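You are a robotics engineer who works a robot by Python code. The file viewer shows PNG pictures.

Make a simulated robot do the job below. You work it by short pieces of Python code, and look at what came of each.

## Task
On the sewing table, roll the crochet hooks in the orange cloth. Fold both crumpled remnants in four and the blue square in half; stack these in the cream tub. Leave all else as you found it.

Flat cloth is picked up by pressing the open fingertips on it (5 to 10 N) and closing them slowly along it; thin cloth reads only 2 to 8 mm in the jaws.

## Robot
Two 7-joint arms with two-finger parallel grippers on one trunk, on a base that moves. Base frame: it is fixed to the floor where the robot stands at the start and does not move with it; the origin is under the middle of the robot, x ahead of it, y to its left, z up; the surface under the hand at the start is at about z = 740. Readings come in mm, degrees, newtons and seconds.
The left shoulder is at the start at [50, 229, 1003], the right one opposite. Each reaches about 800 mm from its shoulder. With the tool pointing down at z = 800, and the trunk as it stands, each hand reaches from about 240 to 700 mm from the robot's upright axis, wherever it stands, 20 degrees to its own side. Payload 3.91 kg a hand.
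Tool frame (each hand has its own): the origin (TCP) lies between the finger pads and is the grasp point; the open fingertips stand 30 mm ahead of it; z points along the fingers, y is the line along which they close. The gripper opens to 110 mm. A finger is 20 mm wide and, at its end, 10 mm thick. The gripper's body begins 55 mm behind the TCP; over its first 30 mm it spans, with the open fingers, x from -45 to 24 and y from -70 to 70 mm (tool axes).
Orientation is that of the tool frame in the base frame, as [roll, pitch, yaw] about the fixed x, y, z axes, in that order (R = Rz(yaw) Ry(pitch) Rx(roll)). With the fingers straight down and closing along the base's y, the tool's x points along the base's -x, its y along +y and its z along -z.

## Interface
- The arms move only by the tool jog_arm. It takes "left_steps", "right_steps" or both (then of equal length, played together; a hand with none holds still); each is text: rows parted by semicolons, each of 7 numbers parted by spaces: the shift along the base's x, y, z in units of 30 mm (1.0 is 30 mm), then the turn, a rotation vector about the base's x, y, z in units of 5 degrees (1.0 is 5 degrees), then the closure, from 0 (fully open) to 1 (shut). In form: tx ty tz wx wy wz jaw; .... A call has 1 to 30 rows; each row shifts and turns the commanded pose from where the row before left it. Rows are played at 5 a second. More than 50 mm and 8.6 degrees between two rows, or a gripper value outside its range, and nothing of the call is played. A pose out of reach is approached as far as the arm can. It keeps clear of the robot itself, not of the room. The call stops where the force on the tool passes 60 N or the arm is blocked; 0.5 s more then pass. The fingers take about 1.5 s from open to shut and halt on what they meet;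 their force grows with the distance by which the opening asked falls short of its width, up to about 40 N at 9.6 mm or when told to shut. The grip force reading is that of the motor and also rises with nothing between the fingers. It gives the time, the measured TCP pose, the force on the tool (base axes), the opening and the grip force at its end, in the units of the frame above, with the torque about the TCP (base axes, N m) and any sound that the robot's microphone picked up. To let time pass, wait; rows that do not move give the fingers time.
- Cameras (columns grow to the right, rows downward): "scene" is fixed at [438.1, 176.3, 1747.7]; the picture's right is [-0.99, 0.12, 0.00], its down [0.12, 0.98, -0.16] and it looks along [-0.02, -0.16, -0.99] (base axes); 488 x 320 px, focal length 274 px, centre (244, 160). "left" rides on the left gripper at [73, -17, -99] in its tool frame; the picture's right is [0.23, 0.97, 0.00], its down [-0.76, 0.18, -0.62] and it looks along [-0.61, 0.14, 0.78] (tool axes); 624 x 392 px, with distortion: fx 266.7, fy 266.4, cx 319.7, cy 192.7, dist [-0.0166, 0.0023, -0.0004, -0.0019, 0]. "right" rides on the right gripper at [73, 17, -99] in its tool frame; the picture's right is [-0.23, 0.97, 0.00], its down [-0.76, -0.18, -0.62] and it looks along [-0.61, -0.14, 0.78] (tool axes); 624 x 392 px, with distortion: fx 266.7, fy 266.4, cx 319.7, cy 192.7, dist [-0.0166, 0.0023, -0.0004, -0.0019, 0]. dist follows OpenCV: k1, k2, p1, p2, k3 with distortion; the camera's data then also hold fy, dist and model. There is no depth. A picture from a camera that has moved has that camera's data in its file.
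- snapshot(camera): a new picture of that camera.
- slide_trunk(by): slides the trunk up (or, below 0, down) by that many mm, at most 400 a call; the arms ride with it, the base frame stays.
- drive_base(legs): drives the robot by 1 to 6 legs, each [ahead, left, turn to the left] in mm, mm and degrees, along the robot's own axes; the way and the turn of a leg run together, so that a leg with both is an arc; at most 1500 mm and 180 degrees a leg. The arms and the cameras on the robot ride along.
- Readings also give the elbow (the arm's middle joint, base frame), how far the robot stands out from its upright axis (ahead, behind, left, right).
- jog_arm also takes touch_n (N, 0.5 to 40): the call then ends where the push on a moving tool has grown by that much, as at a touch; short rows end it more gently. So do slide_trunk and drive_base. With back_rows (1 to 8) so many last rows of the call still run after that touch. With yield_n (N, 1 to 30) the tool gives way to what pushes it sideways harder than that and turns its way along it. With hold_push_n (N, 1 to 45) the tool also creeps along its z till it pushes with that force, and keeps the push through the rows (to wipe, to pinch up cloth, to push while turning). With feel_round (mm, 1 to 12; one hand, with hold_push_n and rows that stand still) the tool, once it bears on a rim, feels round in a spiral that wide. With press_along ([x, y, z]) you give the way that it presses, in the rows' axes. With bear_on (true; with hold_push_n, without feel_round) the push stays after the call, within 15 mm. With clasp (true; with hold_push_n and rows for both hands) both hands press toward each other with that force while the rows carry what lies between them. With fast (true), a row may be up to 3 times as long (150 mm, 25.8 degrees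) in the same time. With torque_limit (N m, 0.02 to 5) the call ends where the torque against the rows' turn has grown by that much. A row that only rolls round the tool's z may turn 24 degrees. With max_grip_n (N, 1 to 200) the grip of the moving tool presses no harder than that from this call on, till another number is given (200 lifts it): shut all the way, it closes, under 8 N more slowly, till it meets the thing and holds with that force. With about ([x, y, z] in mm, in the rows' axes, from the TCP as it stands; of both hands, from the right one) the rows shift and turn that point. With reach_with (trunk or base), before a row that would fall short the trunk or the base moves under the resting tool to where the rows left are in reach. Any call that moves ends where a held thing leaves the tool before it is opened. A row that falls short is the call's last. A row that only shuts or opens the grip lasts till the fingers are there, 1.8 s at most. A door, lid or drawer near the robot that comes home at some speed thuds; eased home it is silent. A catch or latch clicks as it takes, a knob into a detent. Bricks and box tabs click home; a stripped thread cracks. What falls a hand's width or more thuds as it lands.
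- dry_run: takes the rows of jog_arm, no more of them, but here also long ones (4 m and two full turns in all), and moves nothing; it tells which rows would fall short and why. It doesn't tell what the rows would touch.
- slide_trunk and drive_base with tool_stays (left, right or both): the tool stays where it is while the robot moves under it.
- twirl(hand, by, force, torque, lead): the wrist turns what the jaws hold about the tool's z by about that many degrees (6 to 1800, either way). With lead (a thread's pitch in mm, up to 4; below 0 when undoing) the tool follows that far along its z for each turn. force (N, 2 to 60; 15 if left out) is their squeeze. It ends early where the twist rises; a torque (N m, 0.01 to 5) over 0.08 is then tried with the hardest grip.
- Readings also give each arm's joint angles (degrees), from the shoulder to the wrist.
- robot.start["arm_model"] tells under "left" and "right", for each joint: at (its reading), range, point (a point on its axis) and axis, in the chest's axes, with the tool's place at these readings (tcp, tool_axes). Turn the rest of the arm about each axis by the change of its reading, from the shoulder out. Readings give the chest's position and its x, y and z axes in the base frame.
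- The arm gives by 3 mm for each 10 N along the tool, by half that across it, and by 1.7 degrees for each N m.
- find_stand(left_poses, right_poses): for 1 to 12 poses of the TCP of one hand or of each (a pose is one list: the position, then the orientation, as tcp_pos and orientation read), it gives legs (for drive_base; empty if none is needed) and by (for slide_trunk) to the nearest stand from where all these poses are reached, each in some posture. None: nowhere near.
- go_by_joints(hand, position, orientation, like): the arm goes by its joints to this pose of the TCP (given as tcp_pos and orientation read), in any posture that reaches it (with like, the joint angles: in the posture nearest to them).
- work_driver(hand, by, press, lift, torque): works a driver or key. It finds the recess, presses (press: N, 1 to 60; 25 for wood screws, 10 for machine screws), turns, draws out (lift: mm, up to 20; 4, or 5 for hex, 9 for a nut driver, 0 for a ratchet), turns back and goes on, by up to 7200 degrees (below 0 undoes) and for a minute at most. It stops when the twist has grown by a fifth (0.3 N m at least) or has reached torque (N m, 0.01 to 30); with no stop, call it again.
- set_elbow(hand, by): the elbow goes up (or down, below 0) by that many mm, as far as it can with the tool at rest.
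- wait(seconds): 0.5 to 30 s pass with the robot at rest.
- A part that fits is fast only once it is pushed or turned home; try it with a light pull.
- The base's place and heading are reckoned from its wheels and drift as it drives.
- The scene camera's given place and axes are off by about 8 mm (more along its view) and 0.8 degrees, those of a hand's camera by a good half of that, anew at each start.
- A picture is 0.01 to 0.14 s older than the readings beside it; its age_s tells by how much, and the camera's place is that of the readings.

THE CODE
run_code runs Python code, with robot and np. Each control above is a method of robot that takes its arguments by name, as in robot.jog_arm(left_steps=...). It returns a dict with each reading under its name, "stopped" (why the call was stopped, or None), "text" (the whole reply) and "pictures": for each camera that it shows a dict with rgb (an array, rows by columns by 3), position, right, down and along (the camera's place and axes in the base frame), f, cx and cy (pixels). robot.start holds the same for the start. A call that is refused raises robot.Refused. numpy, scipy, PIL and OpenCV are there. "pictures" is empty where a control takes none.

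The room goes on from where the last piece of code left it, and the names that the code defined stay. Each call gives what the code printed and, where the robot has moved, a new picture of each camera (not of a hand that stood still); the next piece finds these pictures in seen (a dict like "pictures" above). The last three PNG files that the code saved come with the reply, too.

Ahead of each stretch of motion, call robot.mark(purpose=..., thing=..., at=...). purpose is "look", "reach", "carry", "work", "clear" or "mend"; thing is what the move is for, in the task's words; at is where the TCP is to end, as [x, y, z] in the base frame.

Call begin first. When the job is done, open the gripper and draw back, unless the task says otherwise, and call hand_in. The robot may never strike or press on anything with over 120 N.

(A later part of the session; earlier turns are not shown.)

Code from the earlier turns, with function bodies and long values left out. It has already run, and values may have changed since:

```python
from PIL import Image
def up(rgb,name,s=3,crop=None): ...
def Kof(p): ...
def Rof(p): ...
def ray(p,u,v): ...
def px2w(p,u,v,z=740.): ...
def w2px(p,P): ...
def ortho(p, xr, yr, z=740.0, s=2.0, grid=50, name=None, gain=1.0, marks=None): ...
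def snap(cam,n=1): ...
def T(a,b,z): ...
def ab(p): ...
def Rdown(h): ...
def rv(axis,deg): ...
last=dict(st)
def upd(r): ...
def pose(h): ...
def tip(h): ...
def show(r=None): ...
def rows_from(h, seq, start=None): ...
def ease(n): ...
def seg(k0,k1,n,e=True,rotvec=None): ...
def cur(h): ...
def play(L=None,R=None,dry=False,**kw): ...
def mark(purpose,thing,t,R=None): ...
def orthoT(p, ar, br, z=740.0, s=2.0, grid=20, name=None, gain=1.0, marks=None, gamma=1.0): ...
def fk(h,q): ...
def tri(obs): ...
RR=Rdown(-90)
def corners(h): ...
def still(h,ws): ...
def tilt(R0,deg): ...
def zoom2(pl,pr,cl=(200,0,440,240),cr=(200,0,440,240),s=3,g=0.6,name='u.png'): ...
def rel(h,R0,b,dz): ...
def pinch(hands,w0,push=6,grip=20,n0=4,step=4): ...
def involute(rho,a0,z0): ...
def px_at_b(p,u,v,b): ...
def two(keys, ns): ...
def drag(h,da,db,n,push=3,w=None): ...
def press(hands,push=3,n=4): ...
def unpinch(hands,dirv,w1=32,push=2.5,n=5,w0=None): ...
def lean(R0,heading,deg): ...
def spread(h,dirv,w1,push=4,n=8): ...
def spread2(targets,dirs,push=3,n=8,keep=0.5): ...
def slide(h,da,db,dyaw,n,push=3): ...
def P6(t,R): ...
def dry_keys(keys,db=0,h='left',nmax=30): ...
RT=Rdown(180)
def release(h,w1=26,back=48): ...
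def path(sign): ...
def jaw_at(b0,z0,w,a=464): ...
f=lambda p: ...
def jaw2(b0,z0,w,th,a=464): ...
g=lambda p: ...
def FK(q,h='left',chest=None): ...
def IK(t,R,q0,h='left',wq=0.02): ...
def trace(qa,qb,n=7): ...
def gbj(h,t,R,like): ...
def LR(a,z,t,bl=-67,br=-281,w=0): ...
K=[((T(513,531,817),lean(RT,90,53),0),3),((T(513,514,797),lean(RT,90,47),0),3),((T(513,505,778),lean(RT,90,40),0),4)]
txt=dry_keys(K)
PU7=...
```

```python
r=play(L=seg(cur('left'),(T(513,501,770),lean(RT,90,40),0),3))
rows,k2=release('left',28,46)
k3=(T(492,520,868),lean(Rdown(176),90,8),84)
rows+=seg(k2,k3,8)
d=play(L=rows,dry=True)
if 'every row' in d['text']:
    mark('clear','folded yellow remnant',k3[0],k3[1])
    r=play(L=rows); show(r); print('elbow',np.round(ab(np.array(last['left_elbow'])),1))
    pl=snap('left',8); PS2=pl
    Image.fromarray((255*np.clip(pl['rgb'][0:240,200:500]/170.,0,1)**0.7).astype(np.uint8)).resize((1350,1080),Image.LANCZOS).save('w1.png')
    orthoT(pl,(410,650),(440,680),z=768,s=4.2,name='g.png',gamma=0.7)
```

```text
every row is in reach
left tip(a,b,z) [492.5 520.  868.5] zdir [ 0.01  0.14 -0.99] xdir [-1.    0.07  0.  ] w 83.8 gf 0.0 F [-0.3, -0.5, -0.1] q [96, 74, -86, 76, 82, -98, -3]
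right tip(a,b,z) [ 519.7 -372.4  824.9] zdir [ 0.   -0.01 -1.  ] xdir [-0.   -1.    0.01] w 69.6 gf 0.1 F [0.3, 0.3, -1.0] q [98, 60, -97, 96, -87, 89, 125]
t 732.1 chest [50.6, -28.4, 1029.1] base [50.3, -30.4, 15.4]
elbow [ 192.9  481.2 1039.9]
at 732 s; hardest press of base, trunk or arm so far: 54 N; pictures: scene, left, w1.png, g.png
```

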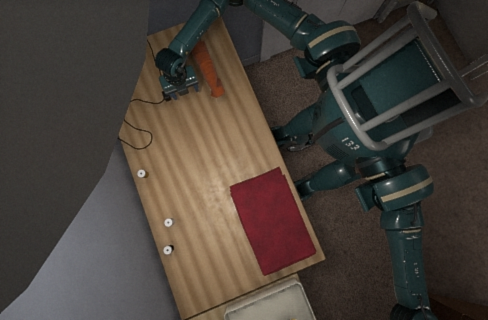

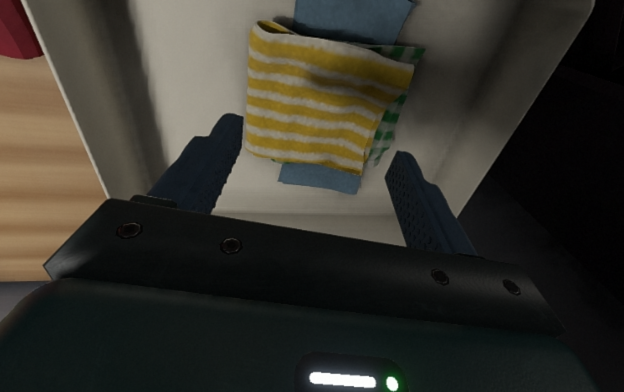

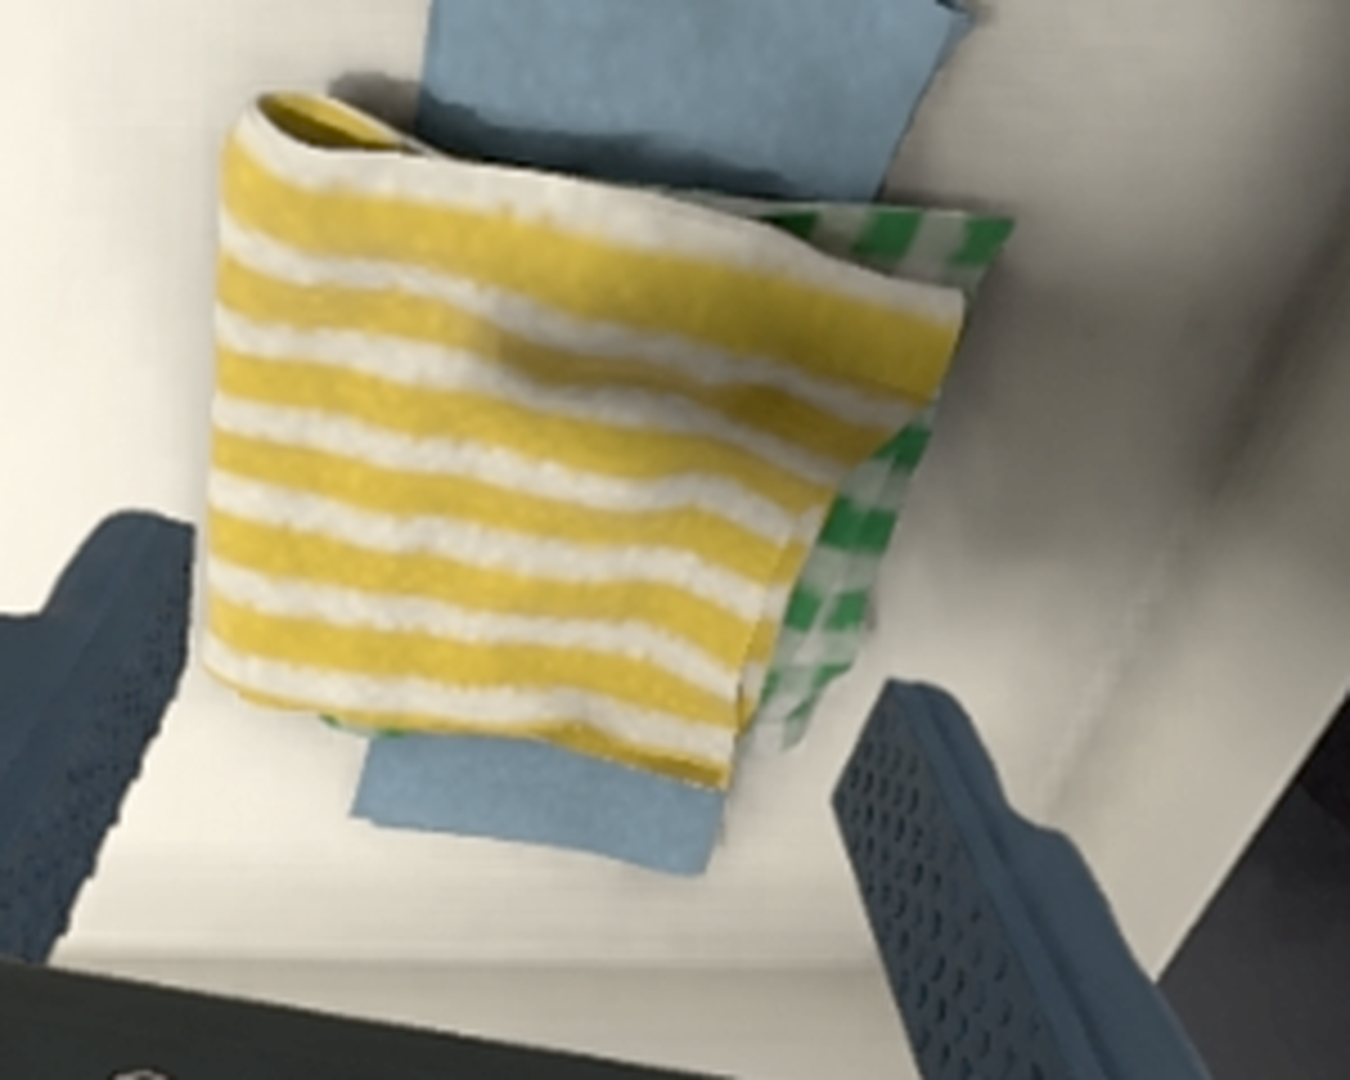

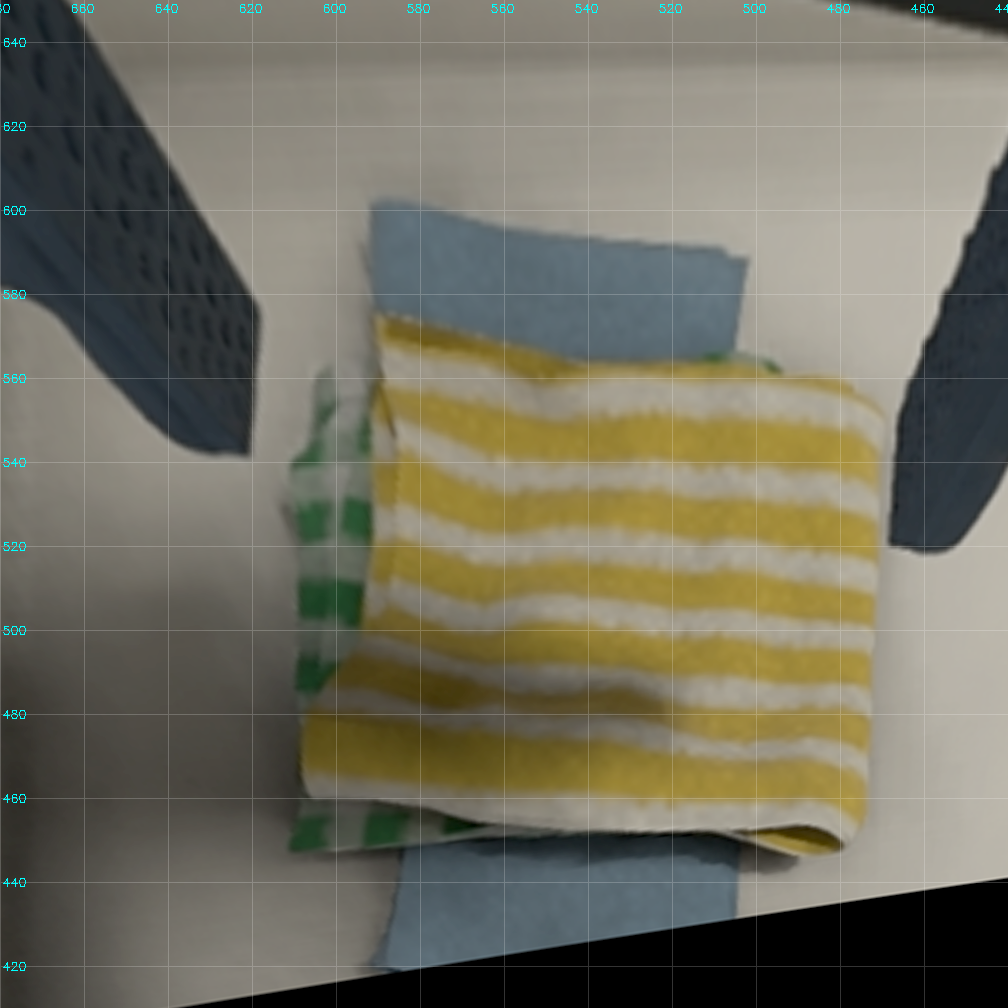

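```python
print(ab(np.array(PU7['position'])).round(),ab(np.array(PS2['position'])).round())
for nm,o in dict(tube=[(PU7,457.5,63),(PS2,411,76)],far=[(PU7,377.5,186),(PS2,361.5,174.5)],mid=[(PU7,390,146),(PS2,367,144)],greencorner=[(PU7,443,36),(PS2,425.5,48.5)]).items():
    X,e=tri(o); print(nm,ab(X).round(1),e)
pl=snap('left',14)
Image.fromarray((255*np.clip(pl['rgb'][5:200,230:440]/150.,0,1)**0.7).astype(np.uint8)).resize((1260,1170),Image.LANCZOS).save('w1.png')
```

```text
[440. 407. 863.] [417. 489. 992.]
tube [461.9 598.1 785.1] [3.3 3.3]
far [566.6 588.3 775.3] [2.4 2.4]
mid [529.8 585.2 772.6] [4.5 4.5]
greencorner [448.6 617.2 757.6] [0.1 0.1]
at 732 s; hardest press of base, trunk or arm so far: 54 N; pictures: w1.png
```

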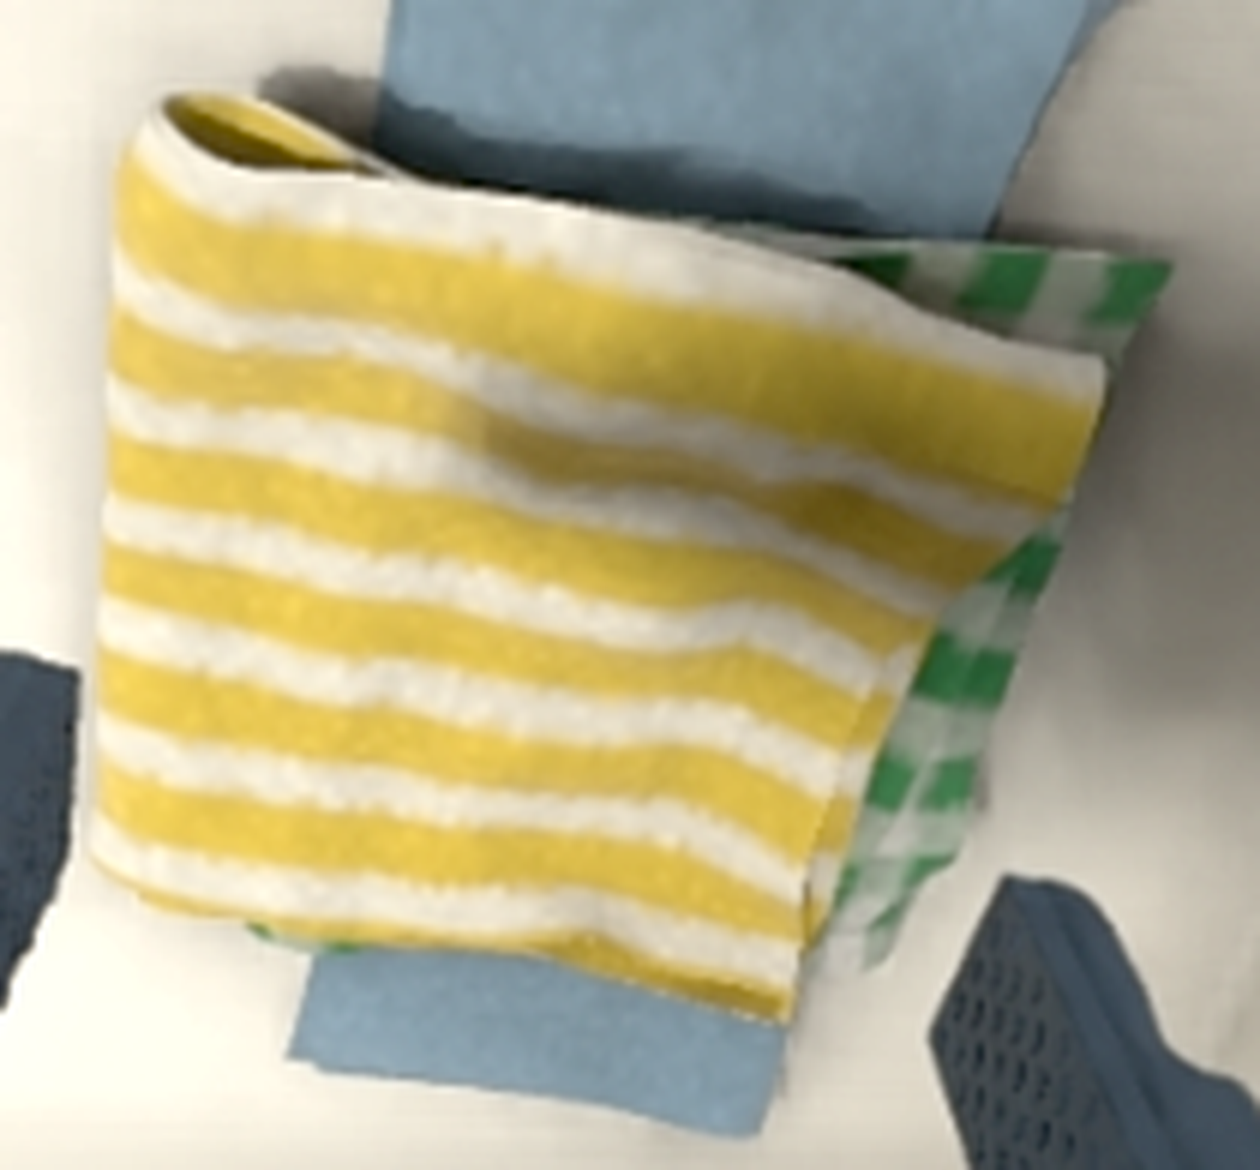

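```python
L,R=two([((T(465,470,925),lean(Rdown(172),90,6),90),(T(470,-420,880),RR,80)),
         ((T(400,330,950),tilt(Rdown(160),10),100),(T(400,-540,935),tilt(RR,6),100))],[(4,False),(8,True)])
d=play(L=L,R=R,dry=True)
if 'every row' in d['text']:
    mark('clear','the stack in the cream tub',L[-1][0],L[-1][1])
    r=play(L=L,R=R); show(r); print('elbows',[np.round(ab(np.array(last[h+'_elbow']))) for h in ('left','right')])
    pl,pr,ps=snap('left',8),snap('right',6),snap('scene',8)
    Image.fromarray(np.hstack([(255*(p['rgb']/255.)**0.7).astype(np.uint8) for p in (pl,pr)])).resize((1872,588),Image.LANCZOS).save('h.png')
    s0=robot.start['pictures']['scene']
    Image.fromarray(np.hstack([orthoT(p,(260,840),(-700,440),z=740,s=0.82,grid=100,gamma=0.8) for p in (s0,ps)])).save('s.png')
    orthoT(pl,(380,690),(340,720),z=765,s=3,name='g.png',gamma=0.7)
```

```text
every row is in reach
left tip(a,b,z) [399.8 330.3 950.2] zdir [ 0.17  0.01 -0.99] xdir [-0.93  0.34 -0.16] w 99.8 gf 0.0 F [0.0, -0.6, 0.2] q [101, 83, -74, 121, 99, -106, 19]
right tip(a,b,z) [ 400.8 -539.1  935.1] zdir [ 0.1   0.01 -0.99] xdir [ 0.   -1.   -0.01] w 98.6 gf 0.1 F [0.5, 0.4, -1.0] q [109, 91, -85, 102, -86, 107, 102]
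t 735.7 chest [50.7, -28.4, 1029.1] base [50.3, -30.4, 15.4]
elbows [array([ 142.,  494., 1046.]), array([ 106., -579., 1035.])]
at 736 s; hardest press of base, trunk or arm so far: 54 N; pictures: scene, right, left, h.png, s.png, g.png
```

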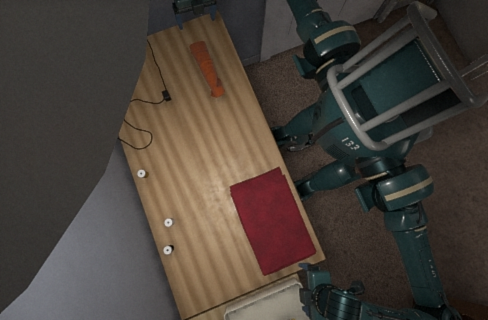

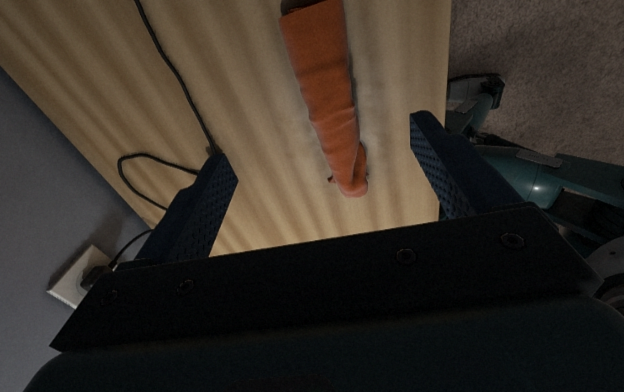

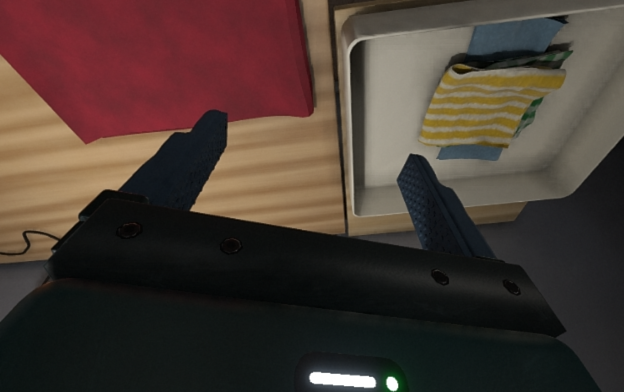

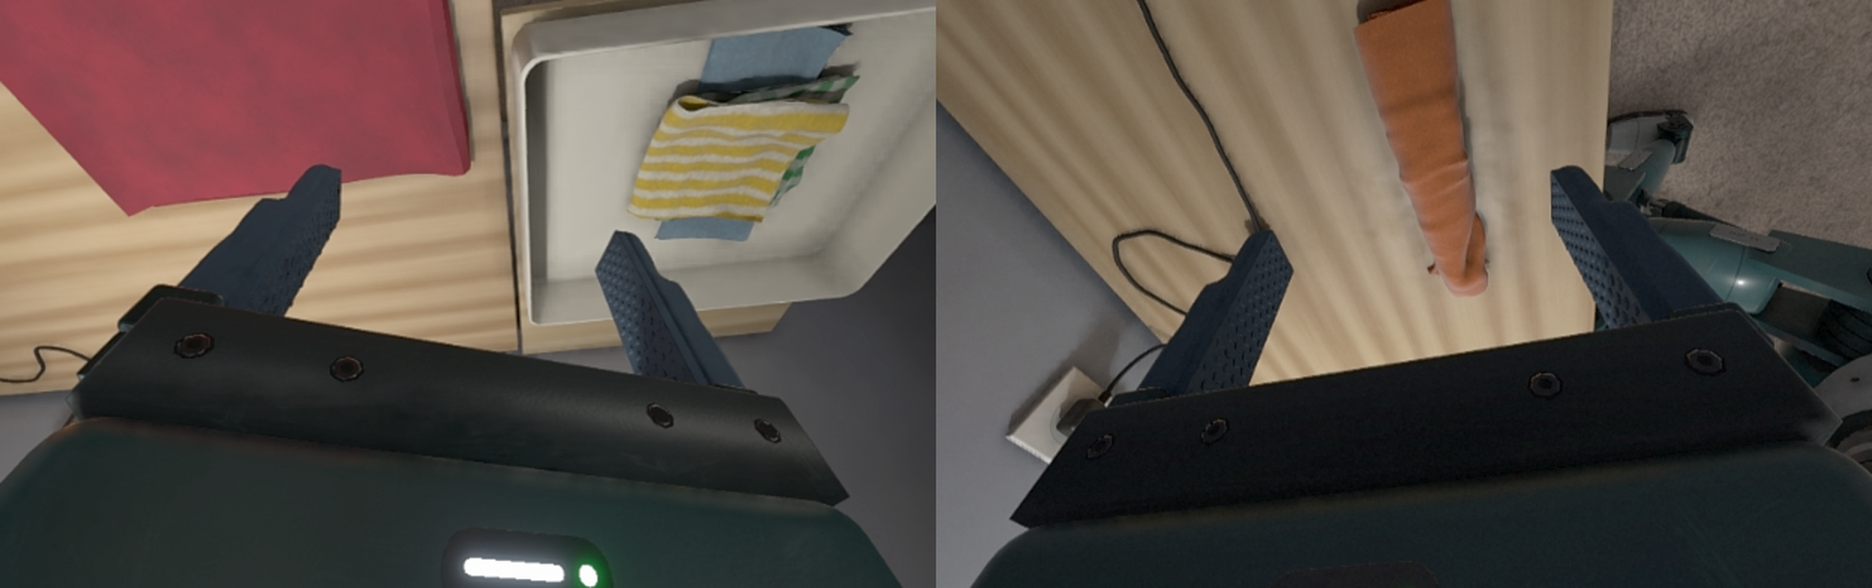

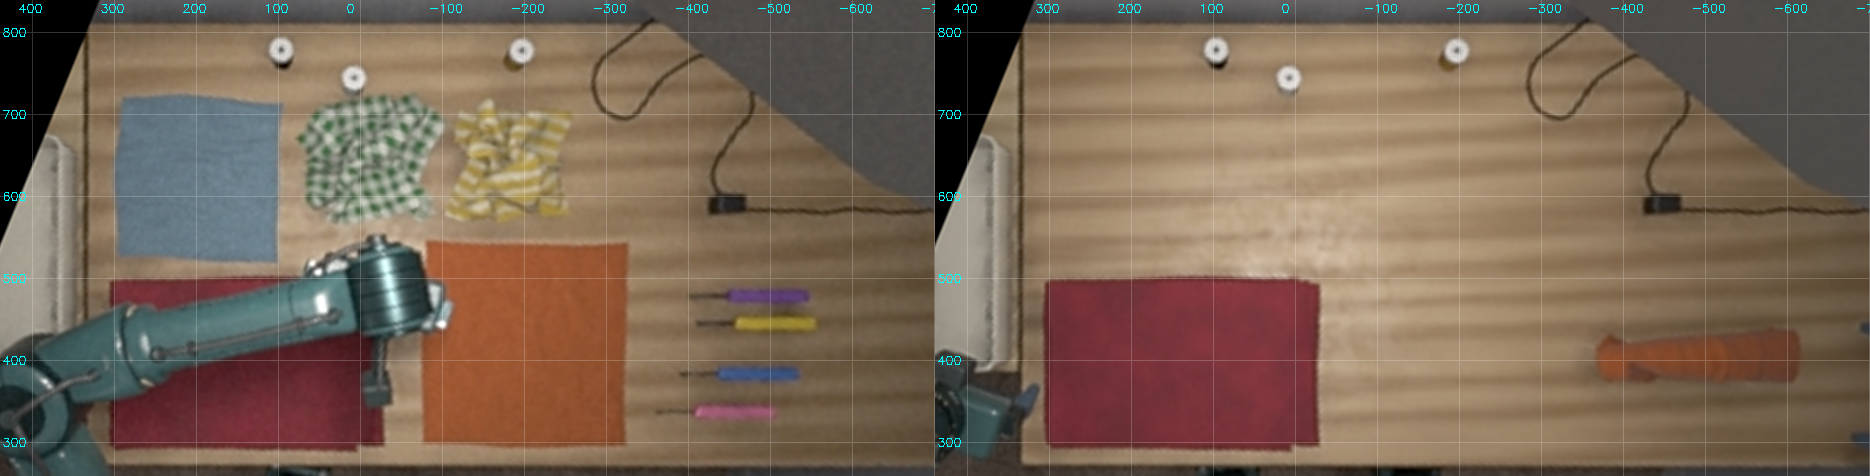

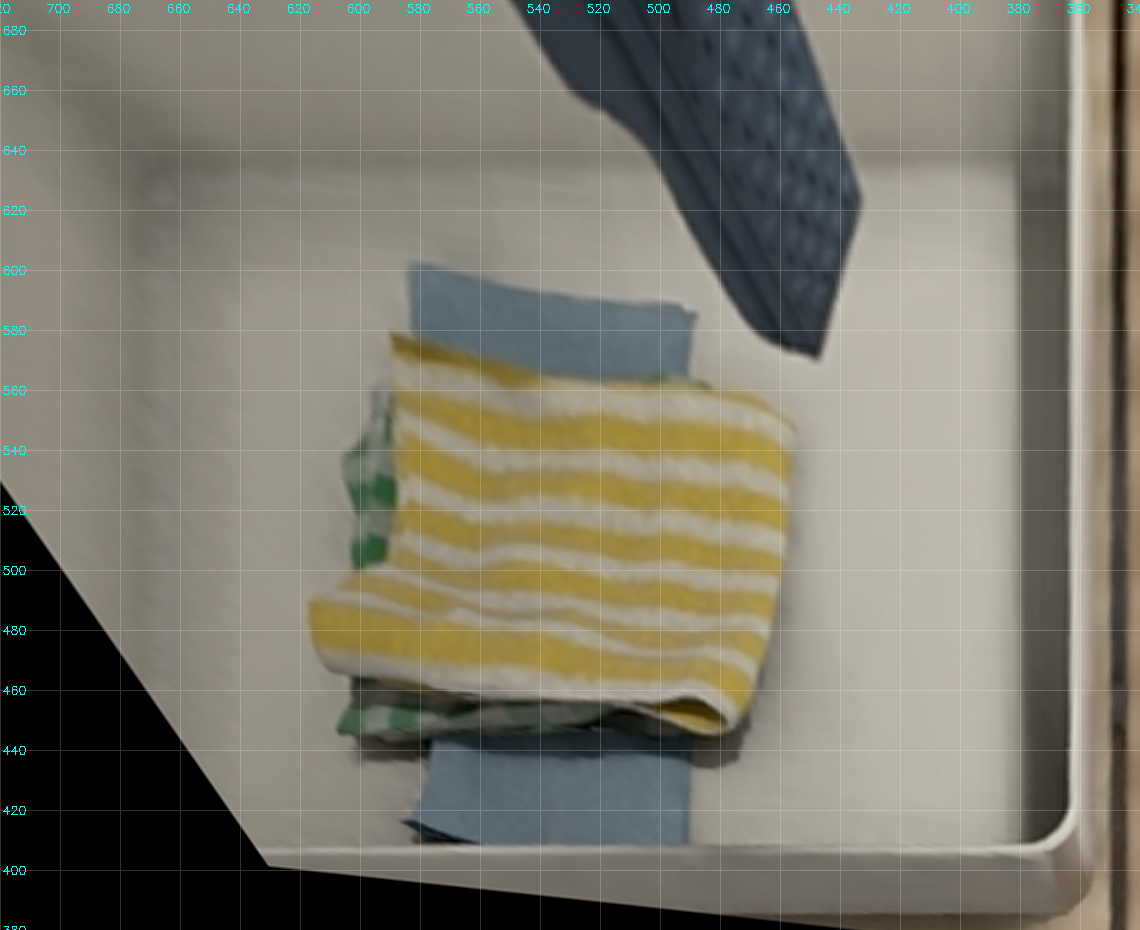

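Request:
hand_in()

```text
Handed in.
```

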